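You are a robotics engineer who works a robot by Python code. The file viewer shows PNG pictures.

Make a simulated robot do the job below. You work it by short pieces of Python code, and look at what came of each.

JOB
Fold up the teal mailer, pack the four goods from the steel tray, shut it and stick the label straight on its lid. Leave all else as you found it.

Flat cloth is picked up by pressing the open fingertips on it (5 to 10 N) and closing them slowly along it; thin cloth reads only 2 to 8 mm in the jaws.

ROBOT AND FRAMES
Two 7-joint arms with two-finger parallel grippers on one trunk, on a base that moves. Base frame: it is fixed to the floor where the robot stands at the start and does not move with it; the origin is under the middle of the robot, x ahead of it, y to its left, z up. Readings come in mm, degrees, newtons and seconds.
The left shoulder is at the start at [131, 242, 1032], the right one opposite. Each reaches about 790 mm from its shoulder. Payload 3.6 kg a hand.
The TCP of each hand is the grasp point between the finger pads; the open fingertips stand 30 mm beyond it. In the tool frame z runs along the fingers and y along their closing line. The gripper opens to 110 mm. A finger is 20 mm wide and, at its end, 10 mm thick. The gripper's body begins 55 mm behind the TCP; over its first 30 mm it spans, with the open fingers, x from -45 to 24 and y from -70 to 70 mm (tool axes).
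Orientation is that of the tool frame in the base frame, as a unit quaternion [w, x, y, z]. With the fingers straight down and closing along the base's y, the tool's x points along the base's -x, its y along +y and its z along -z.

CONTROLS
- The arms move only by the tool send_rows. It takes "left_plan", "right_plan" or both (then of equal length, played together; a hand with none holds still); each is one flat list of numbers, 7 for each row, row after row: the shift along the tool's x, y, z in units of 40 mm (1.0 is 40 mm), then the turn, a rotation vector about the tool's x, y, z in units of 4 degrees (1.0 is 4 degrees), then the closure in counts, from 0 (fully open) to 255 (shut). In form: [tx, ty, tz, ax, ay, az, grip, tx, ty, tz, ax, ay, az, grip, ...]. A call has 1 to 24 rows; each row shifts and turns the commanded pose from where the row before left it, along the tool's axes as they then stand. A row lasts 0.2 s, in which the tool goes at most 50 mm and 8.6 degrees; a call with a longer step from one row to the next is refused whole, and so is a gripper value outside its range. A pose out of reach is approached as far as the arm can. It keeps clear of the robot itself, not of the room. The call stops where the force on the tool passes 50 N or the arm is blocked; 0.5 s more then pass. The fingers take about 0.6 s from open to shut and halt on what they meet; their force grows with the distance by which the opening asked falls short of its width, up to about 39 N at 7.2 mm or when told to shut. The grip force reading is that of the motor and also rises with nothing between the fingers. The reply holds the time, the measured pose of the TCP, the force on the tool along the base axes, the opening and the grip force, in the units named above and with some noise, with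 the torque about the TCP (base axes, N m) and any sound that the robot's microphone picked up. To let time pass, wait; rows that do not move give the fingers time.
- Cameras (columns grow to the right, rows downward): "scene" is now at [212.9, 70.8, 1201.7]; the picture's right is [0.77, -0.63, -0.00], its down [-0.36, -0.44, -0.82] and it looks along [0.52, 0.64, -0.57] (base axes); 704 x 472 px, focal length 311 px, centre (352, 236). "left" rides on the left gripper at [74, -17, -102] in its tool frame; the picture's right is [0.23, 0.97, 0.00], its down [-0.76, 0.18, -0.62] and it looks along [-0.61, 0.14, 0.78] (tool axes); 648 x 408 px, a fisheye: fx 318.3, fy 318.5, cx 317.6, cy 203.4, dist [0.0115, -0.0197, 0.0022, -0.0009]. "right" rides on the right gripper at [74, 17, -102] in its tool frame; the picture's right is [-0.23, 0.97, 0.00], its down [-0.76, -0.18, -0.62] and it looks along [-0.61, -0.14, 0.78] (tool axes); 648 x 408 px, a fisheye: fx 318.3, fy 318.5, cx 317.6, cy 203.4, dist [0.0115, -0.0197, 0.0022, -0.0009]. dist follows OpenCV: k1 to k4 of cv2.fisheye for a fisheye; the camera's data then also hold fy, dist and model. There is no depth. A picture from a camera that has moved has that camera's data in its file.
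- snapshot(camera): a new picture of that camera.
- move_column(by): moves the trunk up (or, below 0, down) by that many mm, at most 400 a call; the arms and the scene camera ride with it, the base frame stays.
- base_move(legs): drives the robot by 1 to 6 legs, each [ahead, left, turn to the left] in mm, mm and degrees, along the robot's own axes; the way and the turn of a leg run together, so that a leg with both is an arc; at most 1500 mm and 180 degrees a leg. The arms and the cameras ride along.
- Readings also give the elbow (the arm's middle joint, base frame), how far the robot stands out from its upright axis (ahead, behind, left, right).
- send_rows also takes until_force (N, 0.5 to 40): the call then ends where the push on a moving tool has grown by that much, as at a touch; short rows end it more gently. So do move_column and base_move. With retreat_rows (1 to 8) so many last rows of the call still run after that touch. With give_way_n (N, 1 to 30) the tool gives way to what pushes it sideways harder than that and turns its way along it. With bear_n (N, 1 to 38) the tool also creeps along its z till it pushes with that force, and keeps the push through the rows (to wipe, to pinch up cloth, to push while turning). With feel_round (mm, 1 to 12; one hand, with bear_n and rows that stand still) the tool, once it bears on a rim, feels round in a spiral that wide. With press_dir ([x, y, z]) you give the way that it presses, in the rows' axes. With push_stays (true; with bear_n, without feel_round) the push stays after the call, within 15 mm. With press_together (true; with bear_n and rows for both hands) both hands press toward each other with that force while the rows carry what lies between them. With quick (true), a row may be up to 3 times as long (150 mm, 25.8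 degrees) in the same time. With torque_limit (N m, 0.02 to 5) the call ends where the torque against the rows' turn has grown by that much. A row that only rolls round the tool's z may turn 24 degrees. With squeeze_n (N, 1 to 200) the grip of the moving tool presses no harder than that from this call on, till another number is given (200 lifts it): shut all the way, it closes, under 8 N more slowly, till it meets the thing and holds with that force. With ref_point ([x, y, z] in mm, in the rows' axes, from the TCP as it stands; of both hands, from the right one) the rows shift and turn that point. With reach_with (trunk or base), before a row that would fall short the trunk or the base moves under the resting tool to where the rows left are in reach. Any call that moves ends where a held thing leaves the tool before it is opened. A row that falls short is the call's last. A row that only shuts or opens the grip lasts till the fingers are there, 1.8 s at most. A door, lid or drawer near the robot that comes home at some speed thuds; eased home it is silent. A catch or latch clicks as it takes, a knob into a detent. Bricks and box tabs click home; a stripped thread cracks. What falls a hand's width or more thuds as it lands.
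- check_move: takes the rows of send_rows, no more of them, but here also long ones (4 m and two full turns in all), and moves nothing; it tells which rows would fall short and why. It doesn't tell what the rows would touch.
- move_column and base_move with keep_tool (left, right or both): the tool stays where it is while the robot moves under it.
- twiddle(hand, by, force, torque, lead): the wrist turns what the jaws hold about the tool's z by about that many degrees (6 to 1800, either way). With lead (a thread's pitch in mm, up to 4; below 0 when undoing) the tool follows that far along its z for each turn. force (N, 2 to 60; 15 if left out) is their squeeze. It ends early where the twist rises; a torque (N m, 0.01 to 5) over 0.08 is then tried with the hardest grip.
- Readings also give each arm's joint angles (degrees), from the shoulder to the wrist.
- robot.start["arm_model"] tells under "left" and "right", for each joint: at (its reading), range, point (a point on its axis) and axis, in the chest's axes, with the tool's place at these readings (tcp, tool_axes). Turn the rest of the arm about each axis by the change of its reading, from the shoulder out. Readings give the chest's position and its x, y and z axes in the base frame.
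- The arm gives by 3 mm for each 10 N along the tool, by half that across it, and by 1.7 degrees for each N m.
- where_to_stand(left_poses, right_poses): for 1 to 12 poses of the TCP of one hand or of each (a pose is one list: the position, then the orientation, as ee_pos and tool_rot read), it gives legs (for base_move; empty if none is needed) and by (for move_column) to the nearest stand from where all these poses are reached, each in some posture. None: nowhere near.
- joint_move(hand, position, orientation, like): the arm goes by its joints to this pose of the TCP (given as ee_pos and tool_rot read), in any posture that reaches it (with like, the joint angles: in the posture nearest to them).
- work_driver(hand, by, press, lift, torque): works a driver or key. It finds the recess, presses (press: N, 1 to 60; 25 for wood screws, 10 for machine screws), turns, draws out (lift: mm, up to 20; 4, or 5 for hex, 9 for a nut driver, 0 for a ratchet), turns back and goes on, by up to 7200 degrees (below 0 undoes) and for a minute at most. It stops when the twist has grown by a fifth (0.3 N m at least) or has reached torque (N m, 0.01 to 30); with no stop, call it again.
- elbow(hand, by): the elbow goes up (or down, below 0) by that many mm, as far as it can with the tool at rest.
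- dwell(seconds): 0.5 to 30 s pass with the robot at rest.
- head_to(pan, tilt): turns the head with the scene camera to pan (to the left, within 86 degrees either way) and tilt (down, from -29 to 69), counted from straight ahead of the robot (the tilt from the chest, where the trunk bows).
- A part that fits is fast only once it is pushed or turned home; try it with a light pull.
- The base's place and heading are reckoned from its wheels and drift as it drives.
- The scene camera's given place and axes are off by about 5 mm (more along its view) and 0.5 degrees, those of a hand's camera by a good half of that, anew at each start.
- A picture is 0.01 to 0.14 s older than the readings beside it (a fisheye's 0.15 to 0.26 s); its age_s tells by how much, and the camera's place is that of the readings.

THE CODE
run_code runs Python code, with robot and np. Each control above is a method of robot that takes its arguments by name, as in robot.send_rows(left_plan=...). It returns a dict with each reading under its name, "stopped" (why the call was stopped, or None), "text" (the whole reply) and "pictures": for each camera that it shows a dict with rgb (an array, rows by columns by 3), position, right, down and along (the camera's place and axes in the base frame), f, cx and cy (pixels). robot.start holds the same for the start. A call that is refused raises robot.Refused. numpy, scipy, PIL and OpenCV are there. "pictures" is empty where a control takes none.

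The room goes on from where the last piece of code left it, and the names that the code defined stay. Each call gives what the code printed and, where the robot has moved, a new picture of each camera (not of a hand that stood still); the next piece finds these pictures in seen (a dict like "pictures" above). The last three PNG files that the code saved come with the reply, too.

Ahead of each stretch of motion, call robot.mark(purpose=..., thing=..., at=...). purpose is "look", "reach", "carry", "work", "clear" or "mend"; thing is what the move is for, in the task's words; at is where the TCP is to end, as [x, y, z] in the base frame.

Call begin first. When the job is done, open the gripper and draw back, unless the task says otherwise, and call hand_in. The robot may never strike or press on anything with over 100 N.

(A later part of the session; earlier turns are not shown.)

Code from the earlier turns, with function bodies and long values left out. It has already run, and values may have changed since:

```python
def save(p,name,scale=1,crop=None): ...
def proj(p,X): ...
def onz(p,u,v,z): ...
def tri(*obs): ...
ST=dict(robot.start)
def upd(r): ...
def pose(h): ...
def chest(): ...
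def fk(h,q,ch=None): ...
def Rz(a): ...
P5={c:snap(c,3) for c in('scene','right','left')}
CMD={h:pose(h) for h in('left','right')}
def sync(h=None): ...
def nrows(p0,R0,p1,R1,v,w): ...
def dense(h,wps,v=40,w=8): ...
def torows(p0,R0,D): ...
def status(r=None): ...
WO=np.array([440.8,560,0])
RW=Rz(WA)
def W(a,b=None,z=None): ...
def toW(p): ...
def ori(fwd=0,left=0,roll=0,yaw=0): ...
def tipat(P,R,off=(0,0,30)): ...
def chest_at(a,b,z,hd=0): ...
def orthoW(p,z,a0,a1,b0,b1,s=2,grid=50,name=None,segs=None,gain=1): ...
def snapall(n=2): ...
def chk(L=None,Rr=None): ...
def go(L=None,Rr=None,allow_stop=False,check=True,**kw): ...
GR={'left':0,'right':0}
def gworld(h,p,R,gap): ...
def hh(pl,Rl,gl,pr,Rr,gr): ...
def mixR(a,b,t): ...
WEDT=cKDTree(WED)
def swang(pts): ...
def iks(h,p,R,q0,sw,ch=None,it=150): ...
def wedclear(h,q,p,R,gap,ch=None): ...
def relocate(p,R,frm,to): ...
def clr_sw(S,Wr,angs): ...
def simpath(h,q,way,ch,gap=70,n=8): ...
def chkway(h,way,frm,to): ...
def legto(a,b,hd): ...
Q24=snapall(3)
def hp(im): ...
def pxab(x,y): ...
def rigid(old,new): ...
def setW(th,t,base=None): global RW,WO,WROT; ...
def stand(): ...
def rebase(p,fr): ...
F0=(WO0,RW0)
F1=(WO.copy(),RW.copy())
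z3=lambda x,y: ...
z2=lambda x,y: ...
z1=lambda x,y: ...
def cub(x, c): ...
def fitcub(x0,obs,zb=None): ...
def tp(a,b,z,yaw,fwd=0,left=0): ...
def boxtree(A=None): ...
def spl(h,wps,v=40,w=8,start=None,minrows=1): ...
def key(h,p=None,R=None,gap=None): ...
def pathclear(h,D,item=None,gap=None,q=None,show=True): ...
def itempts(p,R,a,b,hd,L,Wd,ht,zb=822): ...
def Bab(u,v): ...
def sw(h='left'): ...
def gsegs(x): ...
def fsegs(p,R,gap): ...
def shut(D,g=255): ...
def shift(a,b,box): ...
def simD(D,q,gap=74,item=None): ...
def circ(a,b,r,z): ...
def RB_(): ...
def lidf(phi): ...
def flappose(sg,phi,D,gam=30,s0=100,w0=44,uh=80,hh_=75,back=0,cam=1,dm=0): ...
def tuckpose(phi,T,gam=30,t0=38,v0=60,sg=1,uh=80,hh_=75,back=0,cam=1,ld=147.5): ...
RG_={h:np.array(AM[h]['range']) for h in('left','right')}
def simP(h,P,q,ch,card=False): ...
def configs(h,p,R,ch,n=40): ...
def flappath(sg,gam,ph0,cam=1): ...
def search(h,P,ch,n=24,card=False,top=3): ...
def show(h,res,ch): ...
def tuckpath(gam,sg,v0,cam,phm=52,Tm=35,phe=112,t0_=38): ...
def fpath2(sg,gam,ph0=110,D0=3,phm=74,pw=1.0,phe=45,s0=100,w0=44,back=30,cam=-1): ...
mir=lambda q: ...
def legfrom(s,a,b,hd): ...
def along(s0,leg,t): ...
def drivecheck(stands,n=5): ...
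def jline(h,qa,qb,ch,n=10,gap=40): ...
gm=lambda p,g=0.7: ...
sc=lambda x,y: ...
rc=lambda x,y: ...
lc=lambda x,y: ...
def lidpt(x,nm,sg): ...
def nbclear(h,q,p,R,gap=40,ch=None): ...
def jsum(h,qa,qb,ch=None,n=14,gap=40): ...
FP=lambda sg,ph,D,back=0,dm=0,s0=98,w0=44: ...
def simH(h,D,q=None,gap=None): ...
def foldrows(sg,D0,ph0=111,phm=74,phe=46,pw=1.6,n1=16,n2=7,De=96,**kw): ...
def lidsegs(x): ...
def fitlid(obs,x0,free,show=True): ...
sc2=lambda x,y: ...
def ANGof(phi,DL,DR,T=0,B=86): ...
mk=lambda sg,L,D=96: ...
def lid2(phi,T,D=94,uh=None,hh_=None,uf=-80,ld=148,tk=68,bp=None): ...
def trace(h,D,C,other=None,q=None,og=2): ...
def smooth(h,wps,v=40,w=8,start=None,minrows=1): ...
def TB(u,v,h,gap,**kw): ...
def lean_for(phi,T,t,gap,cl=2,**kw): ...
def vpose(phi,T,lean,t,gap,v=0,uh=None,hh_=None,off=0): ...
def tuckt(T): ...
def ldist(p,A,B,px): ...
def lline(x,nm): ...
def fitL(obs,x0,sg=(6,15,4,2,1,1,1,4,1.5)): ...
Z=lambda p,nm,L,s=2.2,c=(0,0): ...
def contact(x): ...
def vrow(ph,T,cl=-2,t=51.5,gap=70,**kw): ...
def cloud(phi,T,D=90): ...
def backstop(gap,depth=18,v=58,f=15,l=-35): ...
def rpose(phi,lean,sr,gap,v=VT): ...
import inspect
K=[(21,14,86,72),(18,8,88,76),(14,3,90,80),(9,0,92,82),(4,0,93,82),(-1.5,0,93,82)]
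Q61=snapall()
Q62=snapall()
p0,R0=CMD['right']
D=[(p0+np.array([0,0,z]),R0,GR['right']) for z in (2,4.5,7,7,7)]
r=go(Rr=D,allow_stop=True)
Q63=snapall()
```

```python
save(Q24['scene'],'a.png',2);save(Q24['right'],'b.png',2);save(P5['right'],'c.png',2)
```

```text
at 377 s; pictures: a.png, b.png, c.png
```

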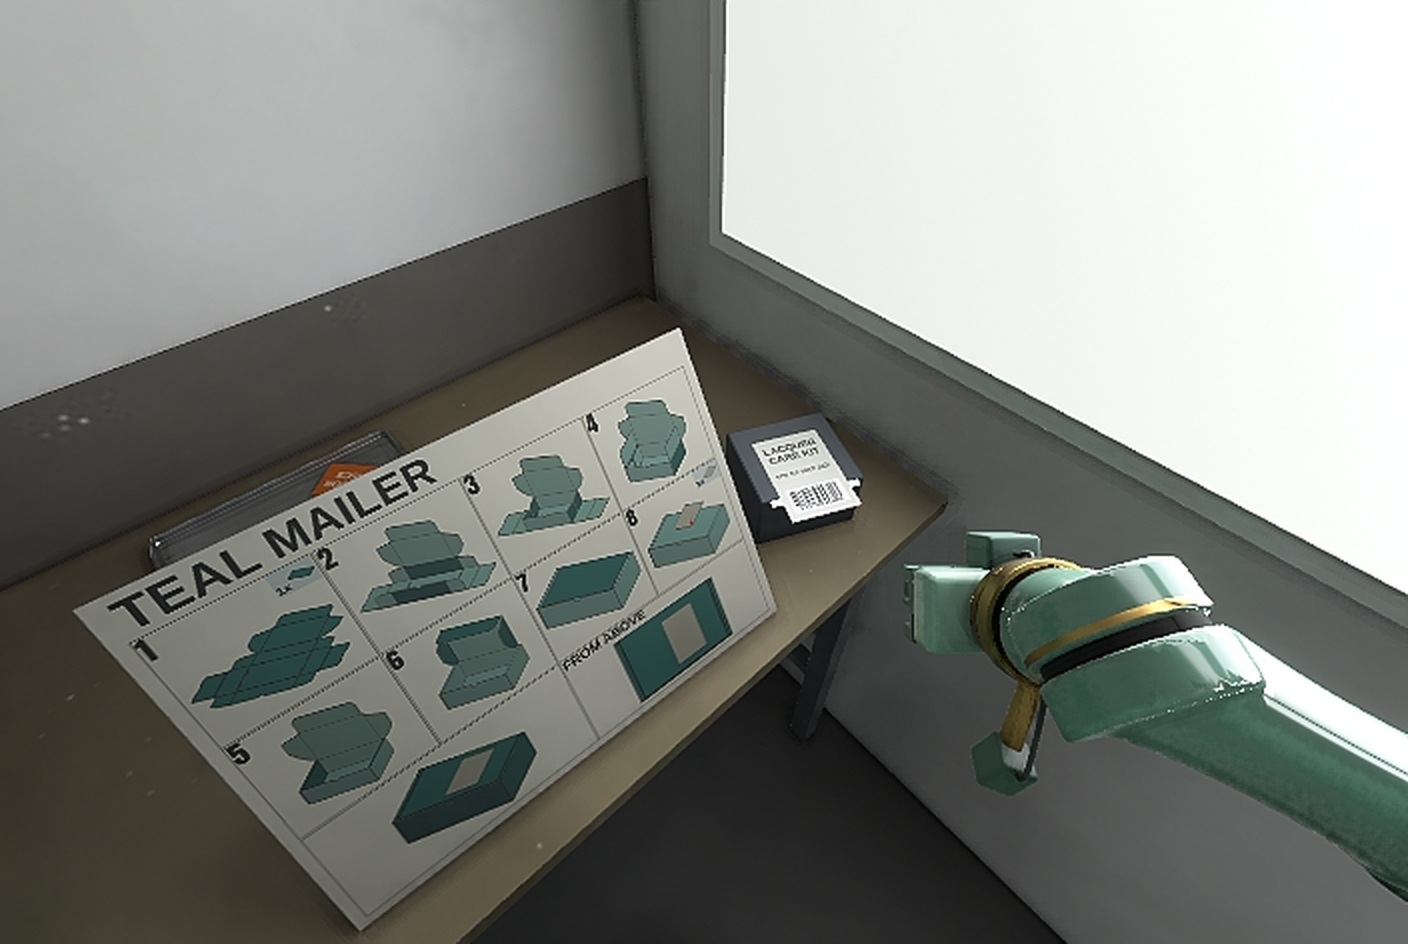

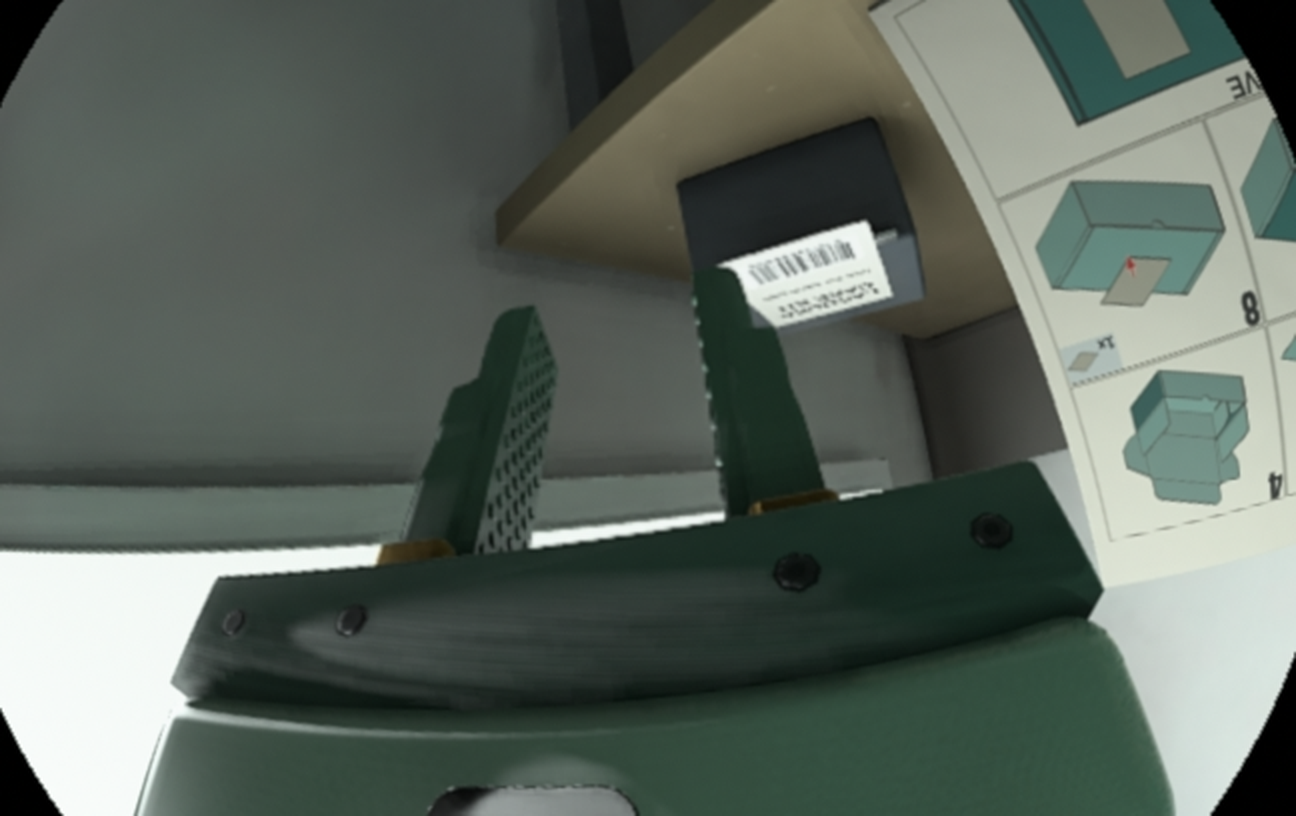

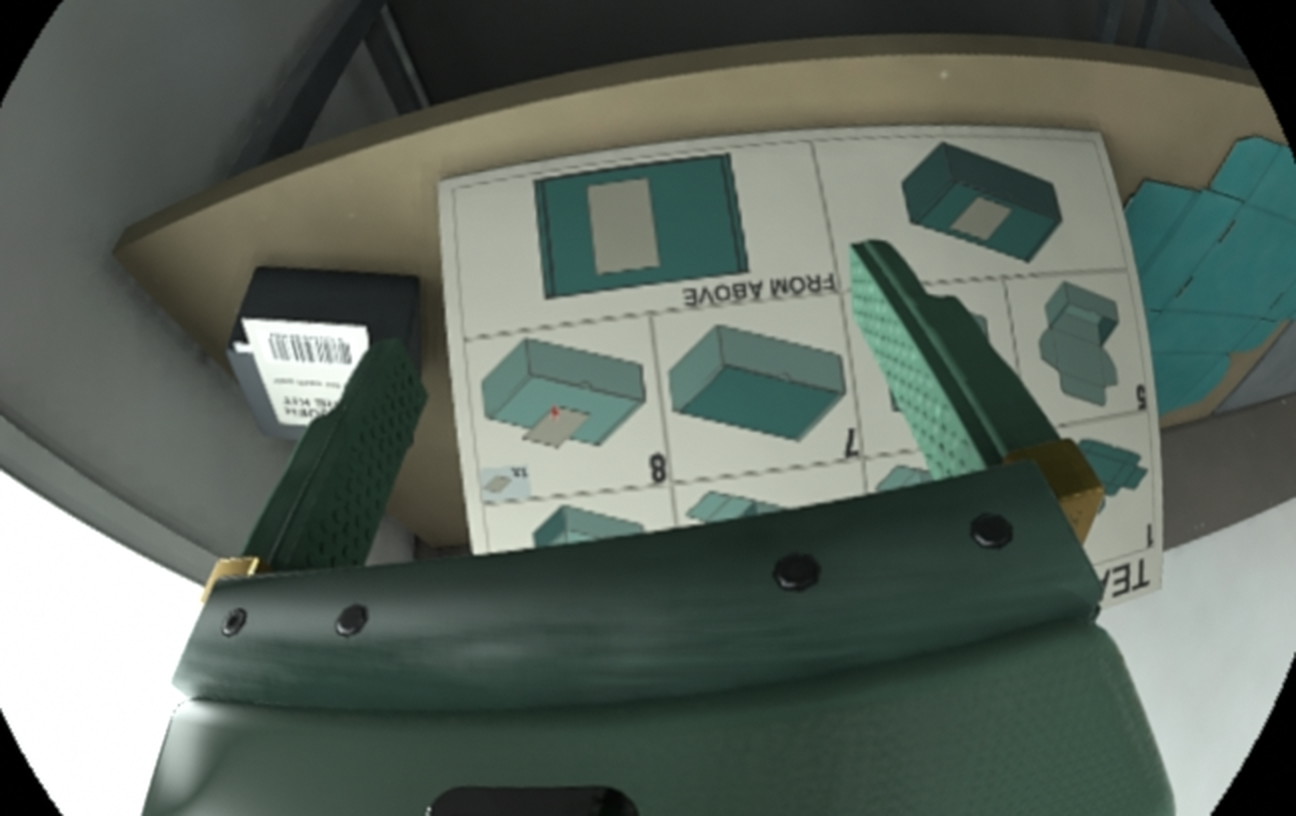

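```python
save(Q24['scene'],'a.png',10,crop=(355,195,445,275));save(Q24['right'],'b.png',6,crop=(325,50,475,175));save(P5['right'],'c.png',7,crop=(105,125,225,230))
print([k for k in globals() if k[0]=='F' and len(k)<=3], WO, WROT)
for n in('F0','F1','F2'):
    if n in globals(): print(n,globals()[n][0],np.degrees(np.arctan2(globals()[n][1][1,0],globals()[n][1][0,0])))
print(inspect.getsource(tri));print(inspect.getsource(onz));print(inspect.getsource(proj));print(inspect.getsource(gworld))
```

```text
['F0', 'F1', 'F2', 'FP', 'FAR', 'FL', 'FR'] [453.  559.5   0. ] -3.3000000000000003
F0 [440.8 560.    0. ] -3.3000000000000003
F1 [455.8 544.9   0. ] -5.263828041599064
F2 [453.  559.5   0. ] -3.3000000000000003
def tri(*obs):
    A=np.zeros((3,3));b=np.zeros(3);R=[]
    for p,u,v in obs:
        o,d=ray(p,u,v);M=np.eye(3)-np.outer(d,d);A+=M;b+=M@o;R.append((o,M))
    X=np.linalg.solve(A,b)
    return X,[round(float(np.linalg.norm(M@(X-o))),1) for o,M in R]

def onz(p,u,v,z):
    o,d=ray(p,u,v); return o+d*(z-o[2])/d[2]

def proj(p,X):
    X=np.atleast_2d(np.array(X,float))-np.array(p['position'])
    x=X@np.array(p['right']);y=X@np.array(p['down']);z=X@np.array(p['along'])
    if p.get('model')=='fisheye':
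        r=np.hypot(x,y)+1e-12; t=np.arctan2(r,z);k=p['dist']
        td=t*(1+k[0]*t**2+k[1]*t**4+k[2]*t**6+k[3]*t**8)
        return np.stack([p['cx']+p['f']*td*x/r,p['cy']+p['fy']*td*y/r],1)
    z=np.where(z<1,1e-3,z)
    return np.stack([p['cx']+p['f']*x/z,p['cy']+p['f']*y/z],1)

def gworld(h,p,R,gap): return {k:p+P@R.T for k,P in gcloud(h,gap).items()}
at 377 s; pictures: a.png, b.png, c.png
```

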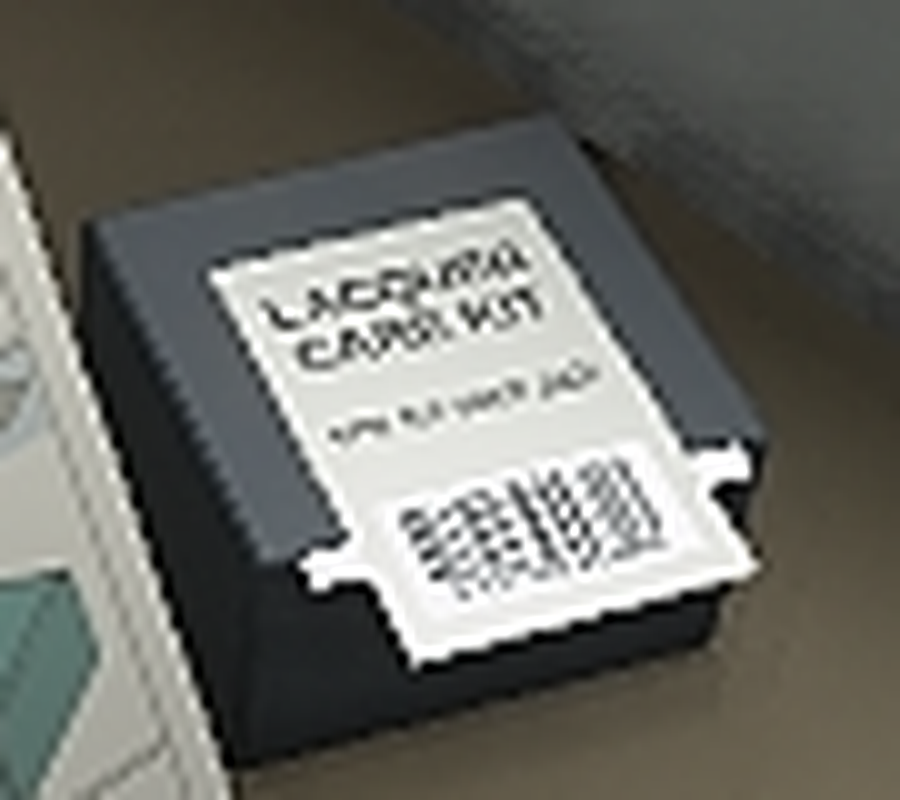

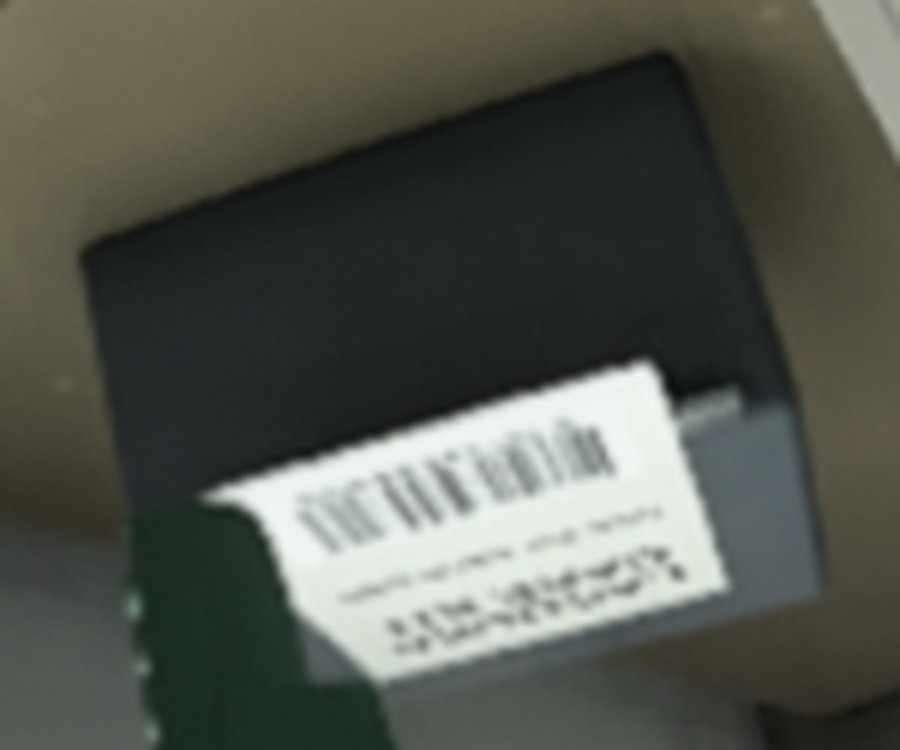

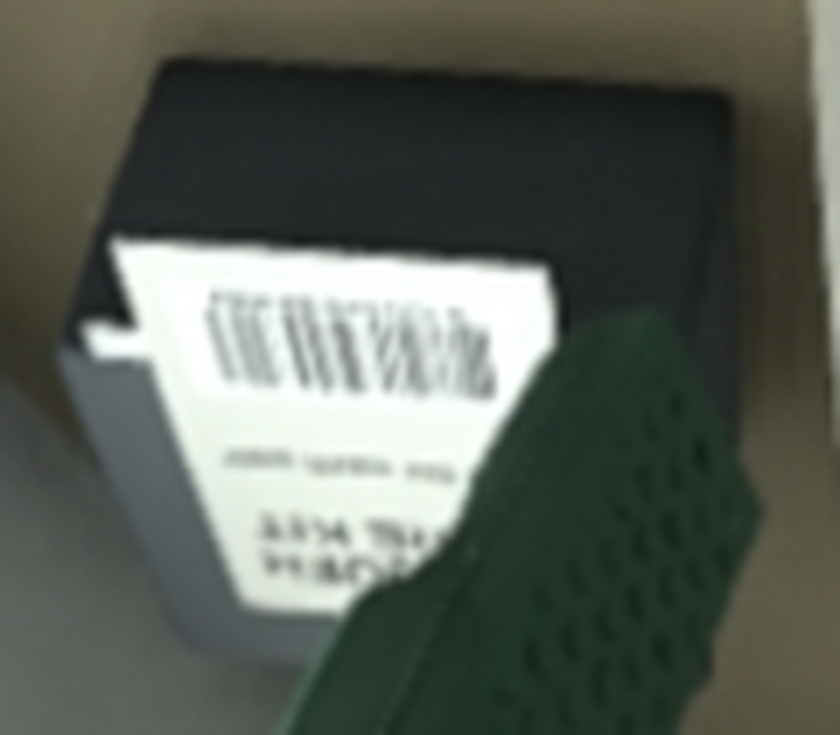

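```python
A_=rebase(Q24['scene'],F1);B_=rebase(Q24['right'],F1);C_=rebase(P5['right'],F0)
za=lambda x,y:(A_,355+x/10-.5,195+y/10-.5);zb=lambda x,y:(B_,325+x/6-.5,50+y/6-.5);zc=lambda x,y:(C_,105+x/7-.5,125+y/7-.5)
pts={'lab FL':[za(415,668),zb(652,360)],'lab FR':[za(757,572),zb(197,497)],'lab BL':[za(208,271),zb(729,588)],'lab BR':[za(526,200),zb(378,682)],
'disp top FL':[za(258,562),zb(790,402)],'disp top BL':[za(85,215),zb(822,595)],'disp bot FL':[za(238,770),zb(672,50)],'disp bot FR':[za(712,648),zb(82,255)],'bar L':[za(312,572),zb(738,398)]}
LP={}
for k,o in pts.items():
    X,e=tri(*o);LP[k]=toW(X);print(k,toW(X),e)
for k,o in {'lab FL':[zc(548,268),za(415,668)],'lab FR':[zc(110,238),za(757,572)],'lab BR':[zc(243,608),za(526,200)]}.items():
    X,e=tri(*o);print(k,toW(X),e)
print(toW(np.array(A_['position'])),toW(np.array(B_['position'])),toW(np.array(C_['position'])))
```

```text
lab FL [  64.3 -775.2  895.2] [1.2, 1.2]
lab FR [  34.3 -843.2  895.4] [0.0, 0.0]
lab BL [ 169.9 -821.9  895.3] [0.8, 0.8]
lab BR [ 137.4 -890.7  895.7] [0.6, 0.6]
disp top FL [ 105.5 -772.4  892.6] [0.7, 0.7]
disp top BL [ 202.4 -815.2  893.4] [0.8, 0.8]
disp bot FL [ 103.9 -770.7  822.4] [0.4, 0.4]
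disp bot FR [  54.  -873.7  825.7] [1.2, 1.2]
bar L [  96.2 -778.   892.5] [0.0, 0.0]
lab FL [  59.3 -771.7  906.2] [4.2, 4.2]
lab FR [  28.  -835.9  909.3] [3.1, 3.1]
lab BR [ 129.2 -882.5  908.5] [3.3, 3.3]
[-156.9 -459.8 1387.1] [-174.8 -666.3 1017.1] [-161.2 -612.8 1118.9]
at 377 s; pictures: none, as the robot has not moved
```

```python
for h in('left','right'):
    pp,RR,pts,ax=fk(h,ST[h+'_joint angles']);print(h,[toW(x).round().astype(int).tolist() for x in pts],toW(pp));print(RG_[h].tolist())
print(stand(),toW(np.array(ST['chest position'])))
```

```text
left [[-202, 231, 1238], [-202, 299, 1238], [-121, 335, 1210], [81, 392, 1141], [159, 342, 1116], [282, 194, 1079], [292, 171, 1030]] [317.2 115.9 909.1]
[[-66.0, 170.0], [-23.0, 147.0], [-147.0, 147.0], [2.0, 144.0], [-164.0, 164.0], [-164.0, 164.0], [-172.0, 172.0]]
right [[-202, -116, 1238], [-202, -184, 1238], [-124, -197, 1189], [67, -200, 1078], [117, -117, 1081], [171, 67, 1121], [172, 67, 1066]] [172.5  66.3 931.3]
[[-66.0, 170.0], [-23.0, 147.0], [-147.0, 147.0], [2.0, 144.0], [-164.0, 164.0], [-164.0, 164.0], [-172.0, 172.0]]
(np.float64(-259.1931473658841), np.float64(58.57954707459584), np.float64(0.30000000000000027)) [-221.5   57.8 1240.3]
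at 377 s; pictures: none, as the robot has not moved
```

```python
LF=np.array([49.3,-809.2,895.3]);LY=-24.3;LD=Rz(LY)@np.array([1,0,0.])
def pickpose(ins=16,dz=0,side=0,f=90):
    R=ori(fwd=f,roll=90,yaw=LY);return tipat(W(*(LF+LD*ins+Rz(LY)@np.array([0,side,0])+[0,0,dz])),R),R
def laypose(th=10,dz=0,back=0,far=(289,35,897.5),psi=0.6,L=114,ins=16):
    R=ori(fwd=90-th,roll=90,yaw=psi);return tipat(W(*far)-R[:,2]*(L-ins)+np.array([0,0,dz])-RW@Rz(psi)@np.array([back,0,0]),R),R
qR=np.array(ST['right_joint angles']);qL=np.array(ST['left_joint angles'])
def bend(h,q,ch):
    p,R,pts,ax=fk(h,q,ch);f=pts[4]-pts[3];f=pts[5]-pts[3];return np.degrees(np.arccos(f@R[:,2]/np.linalg.norm(f))),np.linalg.norm(pts[5]-pts[1])
for z in(1240,1150):
  for st in[(-380,-20),(-380,60),(-420,60),(-420,140),(-340,60)]:
    ch=chest_at(st[0],st[1],z);cs=configs('right',*laypose(),ch,25)
    print(z,st,[(q.round().astype(int).tolist(),int(swang(fk('right',q,ch)[2])),np.round(bend('right',q,ch)).astype(int).tolist()) for q in cs[:4]])
```

```text
1240 (-380, -20) [([56, 1, -96, 77, 121, 96, 163], -112, [75, 506]), ([13, -21, -32, 77, -69, -42, -11], 163, [36, 506]), ([78, -7, -126, 77, 31, -105, 69], -72, [81, 506]), ([53, 1, -91, 77, -6, -93, 37], -117, [73, 506])]
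1240 (-380, 60) [([5, -21, -18, 90, -59, -26, -37], 154, [21, 464]), ([6, -19, -20, 90, 107, 29, 131], 157, [23, 464]), ([77, 8, -123, 90, 21, -106, 67], -76, [82, 464]), ([40, 14, -74, 90, -20, -81, 21], -131, [64, 464])]
1240 (-420, 60) [([26, 0, -44, 82, -42, -54, -4], -162, [43, 491]), ([91, -6, -145, 82, 36, -97, 84], -45, [75, 491]), ([47, 12, -77, 82, -18, -77, 24], -124, [61, 491]), ([82, 4, -129, 82, 144, 97, -170], -66, [75, 491])]
1240 (-420, 140) [([82, 18, -128, 91, 13, -94, 68], -66, [73, 462]), ([52, 26, -84, 91, -13, -77, 32], -109, [61, 462]), ([12, -9, -15, 91, -37, -27, -47], 170, [20, 462]), ([21, 9, -37, 91, -36, -47, -12], -159, [36, 462])]
1240 (-340, 60) [([80, 5, -130, 97, 32, -119, 80], -70, [91, 440]), ([69, 13, -116, 97, 122, 113, 168], -89, [87, 440]), ([88, -2, -141, 97, 142, 120, -170], -56, [91, 440]), ([-3, -21, -21, 97, -61, -26, -38], 149, [21, 440])]
1150 (-380, -20) [([16, -21, -38, 97, -49, -55, -30], 165, [45, 443]), ([66, 4, -91, 97, 12, -112, 37], -113, [87, 443]), ([28, -9, -51, 97, -34, -74, -13], -171, [60, 443]), ([114, -21, -142, 97, 64, -108, 92], -36, [84, 443])]
1150 (-380, 60) [([30, 7, -52, 109, -22, -79, -10], -157, [63, 395]), ([37, 12, -60, 109, 113, 87, 130], -146, [69, 395]), ([88, 14, -115, 109, 131, 120, 162], -82, [91, 395]), ([7, -21, -26, 109, 120, 44, 103], 156, [34, 395])]
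1150 (-420, 60) [([15, -21, -22, 102, 122, 44, 105], 160, [34, 423]), ([66, 18, -87, 102, 126, 100, 149], -110, [77, 423]), ([40, 10, -57, 102, 118, 80, 132], -146, [63, 423]), ([16, -19, -24, 102, -35, -45, -50], 162, [35, 423])]
1150 (-420, 140) [([47, 28, -65, 111, -6, -83, 9], -125, [65, 389]), ([29, 15, -41, 111, -16, -67, -18], -153, [52, 389]), ([14, -11, -17, 111, -18, -46, -61], 168, [34, 389]), ([12, -21, -10, 111, 146, 40, 81], 156, [29, 389])]
1150 (-340, 60) [([-1, -21, -29, 116, -41, -43, -55], 151, [34, 369]), ([23, 6, -52, 116, -27, -80, -13], -164, [64, 369]), ([64, 19, -94, 116, 111, 120, 139], -111, [92, 369]), ([87, 13, -116, 116, 39, -132, 72], -84, [99, 369])]
at 377 s; pictures: none, as the robot has not moved
```

```python
S0=stand();S1=(-420,-430,0.3);S2=(-355,20,0.3)
CH0=chest()
def rel(P,frm): return relocate(P[0],P[1],frm,S0)   # pose at stand frm -> same arm pose at the present stand
C0=(W(95,-190,1030),ori(fwd=62,roll=90,yaw=-8))
PP=pickpose(ins=-45,dz=0);PK=pickpose();PU=pickpose(ins=-50,dz=70)
seq=[(pose('right')[0]+[0,0,35],pose('right')[1]),C0,rel(PP,S1),rel(PK,S1),rel(PU,S1),rel(laypose(dz=50,back=60),S2),rel(laypose(),S2),rel(laypose(back=60),S2)]
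q=qR.copy();prev=CMD['right']
for P in seq:
    n=nrows(*prev,*P,20,5);path=[(prev[0]+(P[0]-prev[0])*t,mixR(prev[1],P[1],t)) for t in np.linspace(0,1,n+1)[1:]]
    Q,em,mg,cl,dq=simP('right',path,q,CH0);q=Q[-1];prev=P
    pts=fk('right',q,CH0)[2]
    print(toW(P[0]).round(),q.round().astype(int),'e%.1f mg%.0f dq%.0f sw%.0f'%(em,mg,dq,swang(pts)),np.round(bend('right',q,CH0)),'elbow',toW(pts[3]).round(),'wrist',toW(pts[5]).round())
r=robot.check_move(right_plan=torows(*CMD['right'],[(p,R,100) for p,R in seq]));print(r['text'])
```

```text
[173.  65. 967.] [  68    9  -72   93  110 -130   34] e0.0 mg31 dq4 sw-119 [101. 457.] elbow [  79. -203. 1103.] wrist [ 171.   66. 1157.]
[  95. -190. 1030.] [  61   46  -81  142   70 -137   53] e37.8 mg2 dq7 sw-106 [102. 251.] elbow [  -5. -389. 1108.] wrist [  11. -101. 1134.]
[ 142. -290.  895.] [  56   68  -98  142   20 -120   49] e86.6 mg2 dq0 sw-85 [ 92. 251.] elbow [ -94. -462. 1143.] wrist [ -31. -193. 1055.]
[ 197. -315.  895.] [  49   56 -102  104   -9 -112   75] e0.0 mg34 dq3 sw-72 [ 88. 415.] elbow [ -73. -428. 1090.] wrist [  24. -237.  895.]
[ 137. -288.  965.] [  45   64  -99  127   -5 -127   71] e0.0 mg17 dq5 sw-79 [ 98. 321.] elbow [-103. -452. 1109.] wrist [ -36. -209.  965.]
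[199.  72. 970.] [  57   11  -99  106   10 -121   46] e0.0 mg16 dq3 sw-114 [ 93. 407.] elbow [  36. -217. 1037.] wrist [  12.   70. 1003.]
[259.  72. 920.] [  61    8 -104   89    7 -105   50] e0.0 mg31 dq5 sw-103 [ 82. 471.] elbow [  50. -200. 1054.] wrist [ 72.  70. 953.]
[199.  72. 920.] [  55   10 -103   98    6 -116   51] e0.0 mg32 dq4 sw-112 [ 90. 438.] elbow [  28. -210. 1027.] wrist [ 12.  70. 953.]
right hand would fall short: row 2, 3 (row 2: joint 4 at its end (1 is at the shoulder); short by 98.0 mm and 23.0 degrees; another posture of the arm reaches the last pose; with reach_with the robot looks for a place from which the rows are in reach)
at 377 s; pictures: scene
```

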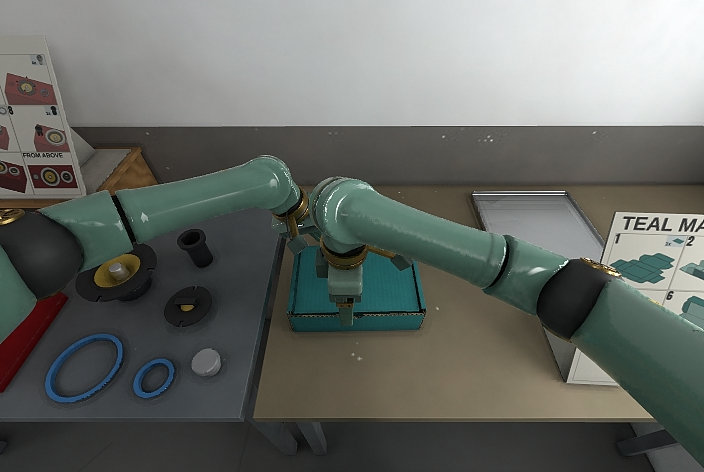

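```python
S1=(-430,-290,0.3);S2=(-355,20,0.3)
C0=(W(175,-20,995),ori(fwd=50,roll=90,yaw=-5))
PP=pickpose(ins=-45,dz=0);PK=pickpose();PU=pickpose(ins=-40,dz=55)
C1=(W(215,-120,985),ori(fwd=84,roll=90,yaw=-8))
seq=[((pose('right')[0]+[0,0,35],pose('right')[1]),S0),(C0,S0),(rel(PP,S1),S1),(rel(PK,S1),S1),(rel(PU,S1),S1),(C1,S1),(rel(laypose(dz=45,back=20),S2),S2),(rel(laypose(),S2),S2),(rel(laypose(back=60),S2),S2)]
q=qR.copy();prev=CMD['right']
for P,S in seq:
    n=nrows(*prev,*P,20,5);path=[(prev[0]+(P[0]-prev[0])*t,mixR(prev[1],P[1],t)) for t in np.linspace(0,1,n+1)[1:]]
    Q,em,mg,cl,dq=simP('right',path,q,CH0);q=Q[-1];prev=P
    pts=fk('right',q,CH0)[2];ab=lambda x:toW(relocate(x,np.eye(3),S0,S)[0]).round()
    print(ab(P[0]),q.round().astype(int),'e%.1f mg%.0f dq%.0f sw%.0f'%(em,mg,dq,swang(pts)),np.round(bend('right',q,CH0)),'elbow',ab(pts[3]),'wrist',ab(pts[5]))
r=robot.check_move(right_plan=torows(*CMD['right'],[(p,R,100) for (p,R),_ in seq]));print(r['text'])
```

```text
[173.  65. 967.] [  68    9  -72   93  110 -130   34] e0.0 mg31 dq4 sw-119 [101. 457.] elbow [  79. -203. 1103.] wrist [ 171.   66. 1157.]
[175. -20. 995.] [  63   26  -85  128   60 -135   51] e0.0 mg16 dq6 sw-112 [101. 316.] elbow [  45. -294. 1081.] wrist [  30.   -7. 1117.]
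[ -19. -778.  895.] [  53   71 -114  102  -17 -104   88] e0.0 mg9 dq5 sw-45 [ 83. 423.] elbow [-287. -818. 1142.] wrist [-192. -700.  895.]
[  37. -803.  895.] [  59   67 -114   92  -19  -93   85] e0.0 mg33 dq3 sw-49 [ 74. 459.] elbow [-264. -810. 1141.] wrist [-136. -725.  895.]
[ -14. -780.  950.] [  60   79 -114  112  -19  -99   79] e0.0 mg32 dq5 sw-50 [ 79. 382.] elbow [-309. -833. 1178.] wrist [-188. -702.  950.]
[  44. -469.  985.] [  62   41 -103  122    6 -118   54] e0.0 mg19 dq3 sw-95 [ 91. 340.] elbow [-167. -717. 1092.] wrist [-143. -442. 1005.]
[143.  33. 965.] [  62   10 -101   99   12 -114   48] e0.0 mg23 dq3 sw-106 [ 88. 433.] elbow [ -41. -251. 1062.] wrist [-44.  32. 998.]
[163.  34. 920.] [  62    8 -106   89    8 -106   51] e0.0 mg31 dq4 sw-101 [ 82. 471.] elbow [ -42. -237. 1058.] wrist [-24.  32. 953.]
[103.  33. 920.] [  56   10 -105   98    8 -117   52] e0.0 mg32 dq4 sw-110 [ 91. 438.] elbow [ -64. -247. 1031.] wrist [-84.  31. 953.]
every row is in reach
at 377 s; pictures: scene
```

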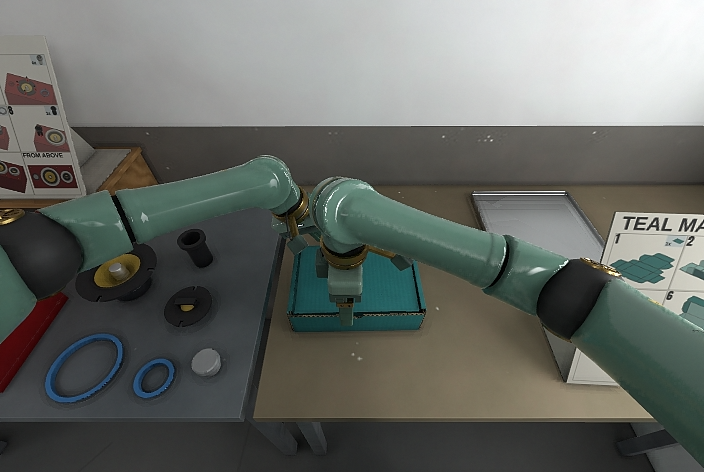

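```python
pl,Rl=CMD['left'];pr,Rr_=CMD['right']
LREST=(W(275,245,1055),ori(fwd=20,left=-24))
DL=smooth('left',[(pl+RW@np.array([5,18,40]),Rl,0),(*LREST,0)],v=30,w=5)
C0=(W(165,-20,990),ori(fwd=48,roll=90,yaw=-5))
DR=smooth('right',[(pr+RW@np.array([-2,-12,35]),mixR(Rr_,C0[1],.12),70),(*C0,32)],v=30,w=7)
print(len(DL),len(DR))
n=max(len(DL),len(DR));DLp=DL+[DL[-1]]*(n-len(DL));DRp=DR+[DR[-1]]*(n-len(DR))
CL=cloud(-1.5,90)
for a,b in zip(DLp,DRp):
    gb=110*(1-b[2]/255)
    print(toW(a[0]).round(),toW(b[0]).round(),hh(a[0],a[1],1,b[0],b[1],gb),[round(min(CL[c].query(v)[0].min() for v in gworld(h,x[0],x[1],g).values() for c in CL)) for h,x,g in(('left',a,1),('right',b,gb))])
simH('left',DL);simH('right',DR)
print(chk(DL,DR))
for t in np.linspace(0,1,6):
    x=tuple(np.array(S0)+(np.array(S1)-np.array(S0))*t);o=[]
    for h,P in(('left',LREST),('right',C0)):
        p,R=relocate(*P,S0,x);G=gworld(h,p,R,32);o.append((toW(p).round().tolist(),round(min(WEDT.query((v-WO)@RW)[0].min() for v in G.values())),round(min(CL[c].query(v)[0].min() for v in G.values() for c in CL))))
    print(np.round(x),o)
```

```text
7 8
[321. 127. 937.] [172.  60. 959.] (np.float64(33.9), 'cam', 'body') [13, 33]
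[321. 142. 963.] [170.  49. 971.] (np.float64(59.4), 'cam', 'body') [34, 41]
[317. 160. 986.] [169.  39. 977.] (np.float64(87.0), 'cam', 'body') [54, 43]
[ 311.  179. 1008.] [168.  28. 982.] (np.float64(116.8), 'cam', 'body') [75, 45]
[ 301.  200. 1026.] [167.  17. 986.] (np.float64(148.1), 'cam', 'body') [97, 47]
[ 289.  222. 1042.] [166.   5. 988.] (np.float64(177.9), 'body', 'body') [119, 51]
[ 275.  245. 1055.] [166.  -7. 990.] (np.float64(206.8), 'body', 'body') [140, 55]
[ 275.  245. 1055.] [165. -20. 990.] (np.float64(221.0), 'body', 'body') [140, 58]
left box 0 card 422 nb 140 [ 89  52 -84 103 106 -71  66] sw 93 mg 41 dq 5 e 0 n 7
right box 30 card 86 nb 265 [  63   26  -86  129   63 -137   54] sw -111 mg 15 dq 9 e 0 n 8
True
[-259.   59.    0.] [([275.0, 245.0, 1055.0], 531, 140), ([165.0, -20.0, 990.0], 225, 58)]
[-293.  -11.    0.] [([241.0, 175.0, 1055.0], 459, 117), ([131.0, -90.0, 990.0], 181, 54)]
[-328.  -81.    0.] [([207.0, 106.0, 1055.0], 389, 122), ([97.0, -159.0, 990.0], 146, 106)]
[-362. -151.    0.] [([173.0, 36.0, 1055.0], 319, 122), ([63.0, -229.0, 990.0], 88, 178)]
[-396. -220.    0.] [([138.0, -34.0, 1055.0], 251, 120), ([28.0, -299.0, 990.0], 77, 252)]
[-430. -290.    0.] [([104.0, -104.0, 1055.0], 189, 126), ([-6.0, -369.0, 990.0], 105, 326)]
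at 377 s; pictures: scene
```

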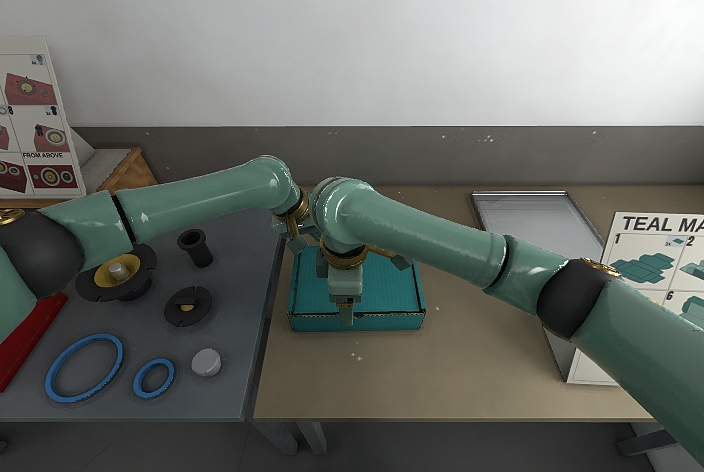

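```python
robot.mark(purpose='clear',thing='teal mailer',at=[float(x) for x in C0[0]])
r=go(DL,DR+[DR[-1]],allow_stop=True)
Q64=snapall()
save(Q64['scene'],'a.png',4,crop=(250,200,470,360));save(Q64['left'],'b.png',2)
```

```text
t=378.8 stopped: None | left joints allow a turn about the tool's z of: [240.0, -110.0] ; right joints allow a turn about the tool's z of: [190.0, -260.0] ; stops so far: 1
  left W [ 277.9  245.  1054.1] F [0.  0.1 0.3] gap 0.3 gf 29.8 err [ 2.9  0.  -0.9] 0.3 q [ 88  52 -83 103 106 -72  66]
  right W [166.7 -22.1 990.1] F [-0.8 -0.9  0.7] gap 31.5 gf 0.0 err [ 1.7 -2.1  0.1] 0.3 q [  63   26  -86  129   62 -136   53]
at 379 s; pictures: scene, right, left, a.png, b.png
```

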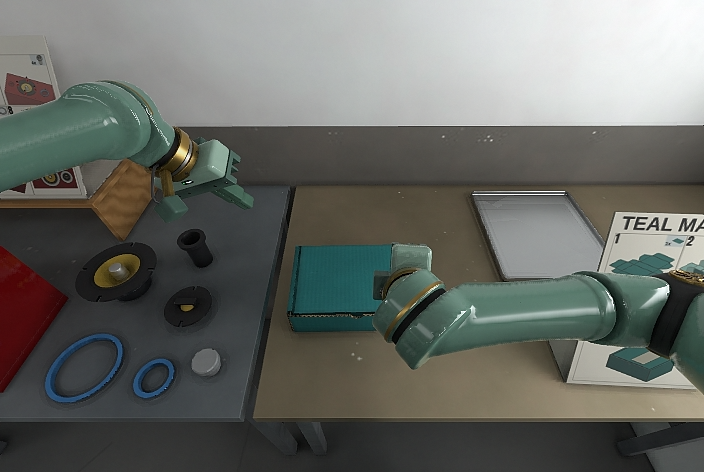

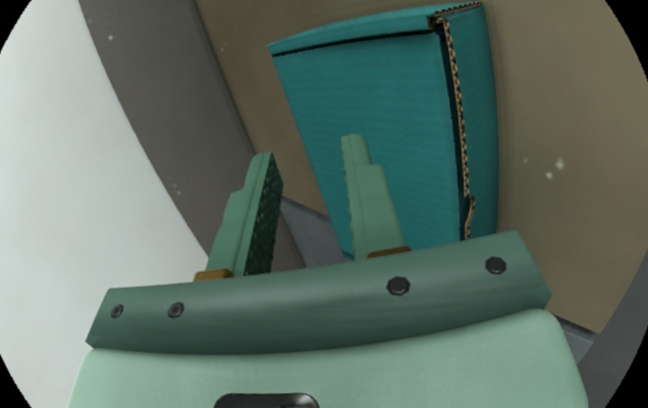

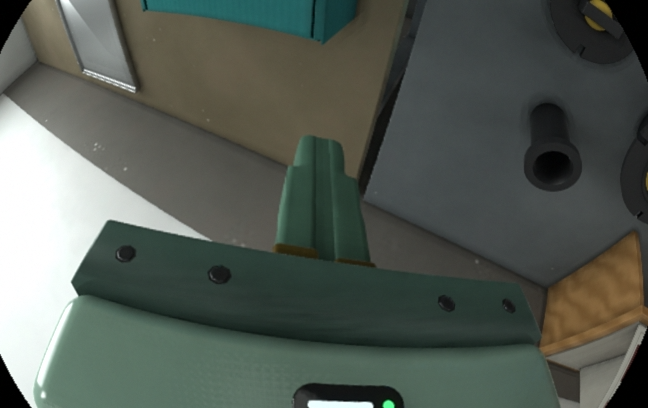

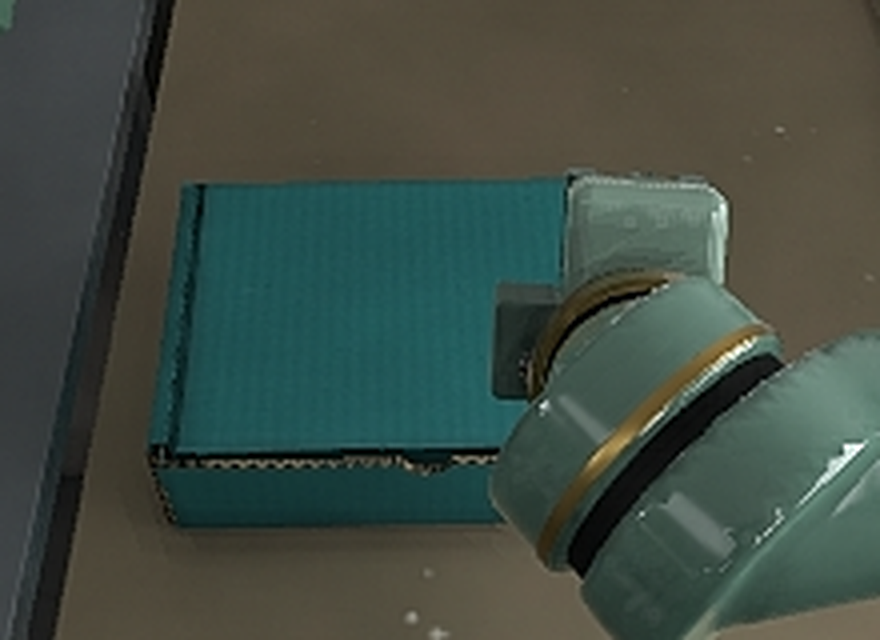

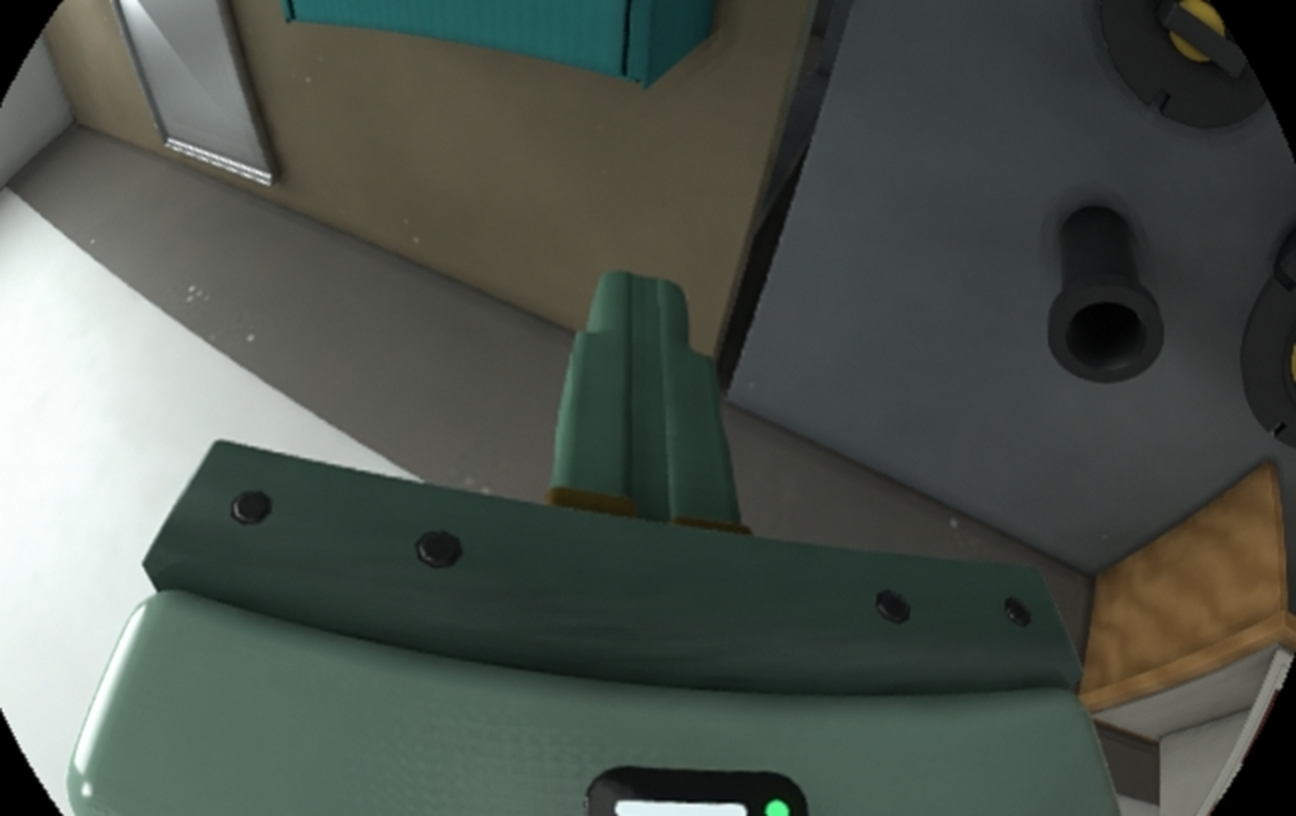

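```python
leg=legto(*S1);print(leg)
robot.mark(purpose='reach',thing='label',at=[float(x) for x in relocate(*pose('right'),stand(),S1)[0]])
r=upd(robot.base_move(legs=[leg]));sync();status(r);print(stand())
r=upd(robot.head_to(pan=-35,tilt=36));sync()
Q65=snapall()
save(Q65['scene'],'a.png',2)
```

```text
[-172.62966115689738, -347.6804303298616, -2.7755575615628914e-16]
t=382.0 stopped: None | stops so far: 1
  left W [  96.7 -105.7 1056.5] F [ 0.5  0.1 -0.7] gap 0.3 gf 29.9 err [0. 0. 0.] 0.0 q [ 88  52 -83 103 106 -72  66]
  right W [ -13.7 -372.   990.3] F [ 0.4 -0.2 -0.3] gap 31.5 gf 0.1 err [0. 0. 0.] 0.0 q [  63   26  -86  129   62 -136   53]
(np.float64(-436.0932419782363), np.float64(-295.6909802433576), np.float64(-0.09999999999999964))
at 383 s; pictures: scene, right, left, a.png
```

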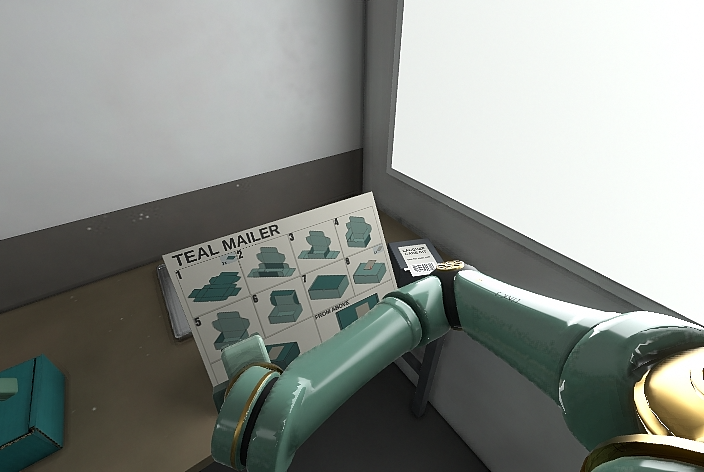

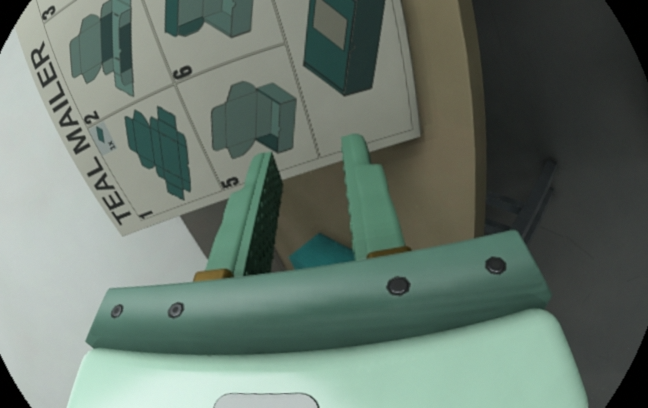

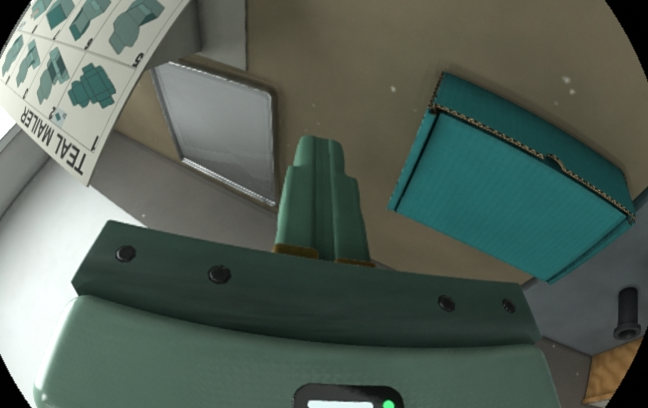

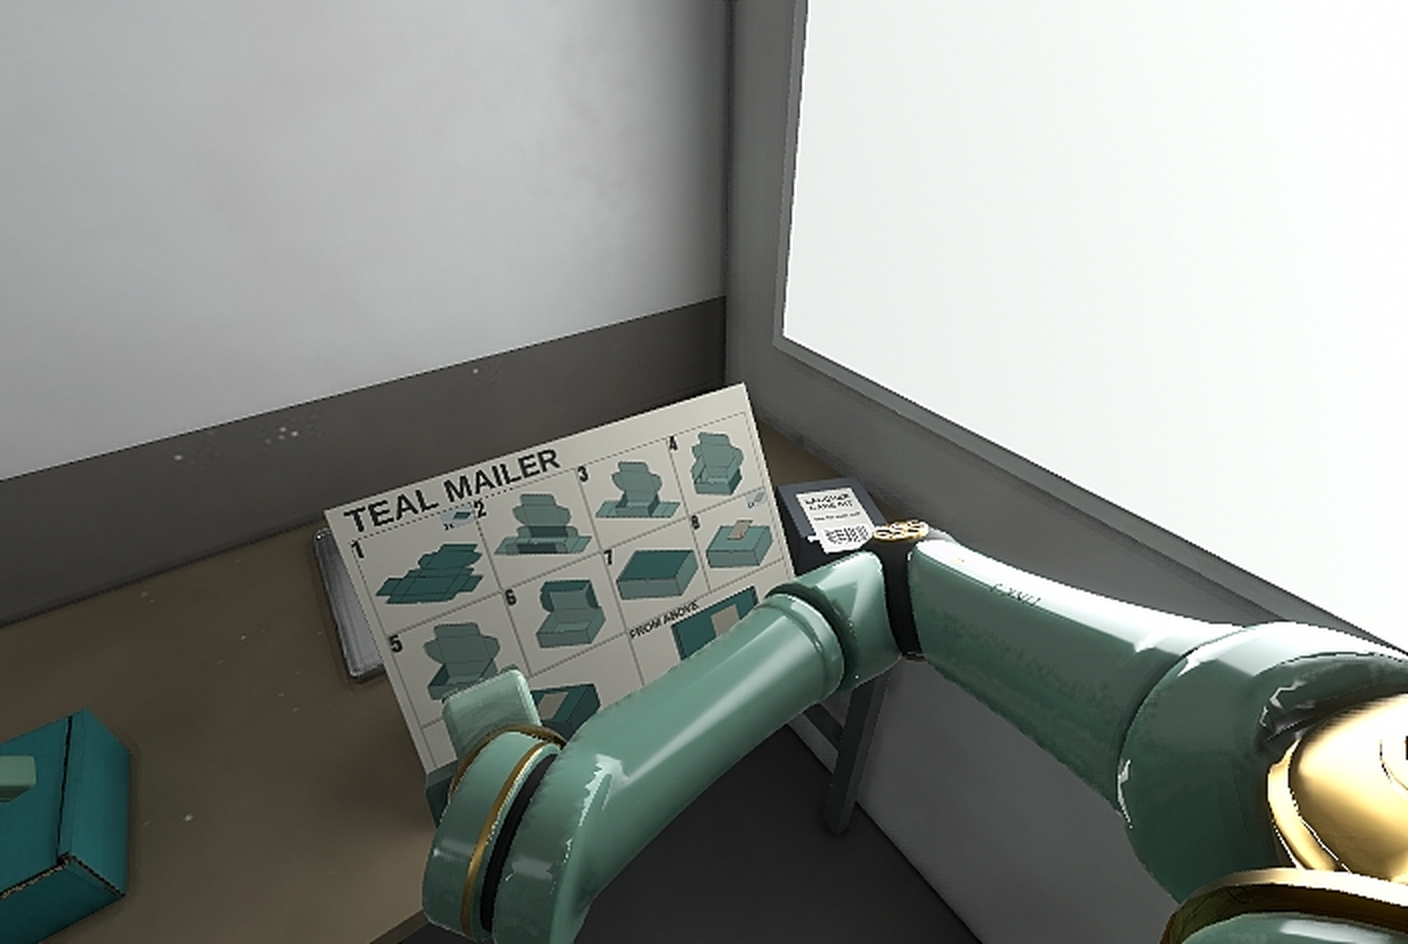

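```python
save(Q65['scene'],'a.png',14,crop=(383,232,447,288))
orthoW(Q65['scene'],895.3,0,240,-960,-720,s=3.5,name='b.png')
orthoW(A_,895.3,0,240,-960,-720,s=3.5,name='c.png')
```

```text
at 383 s; pictures: a.png, b.png, c.png
```

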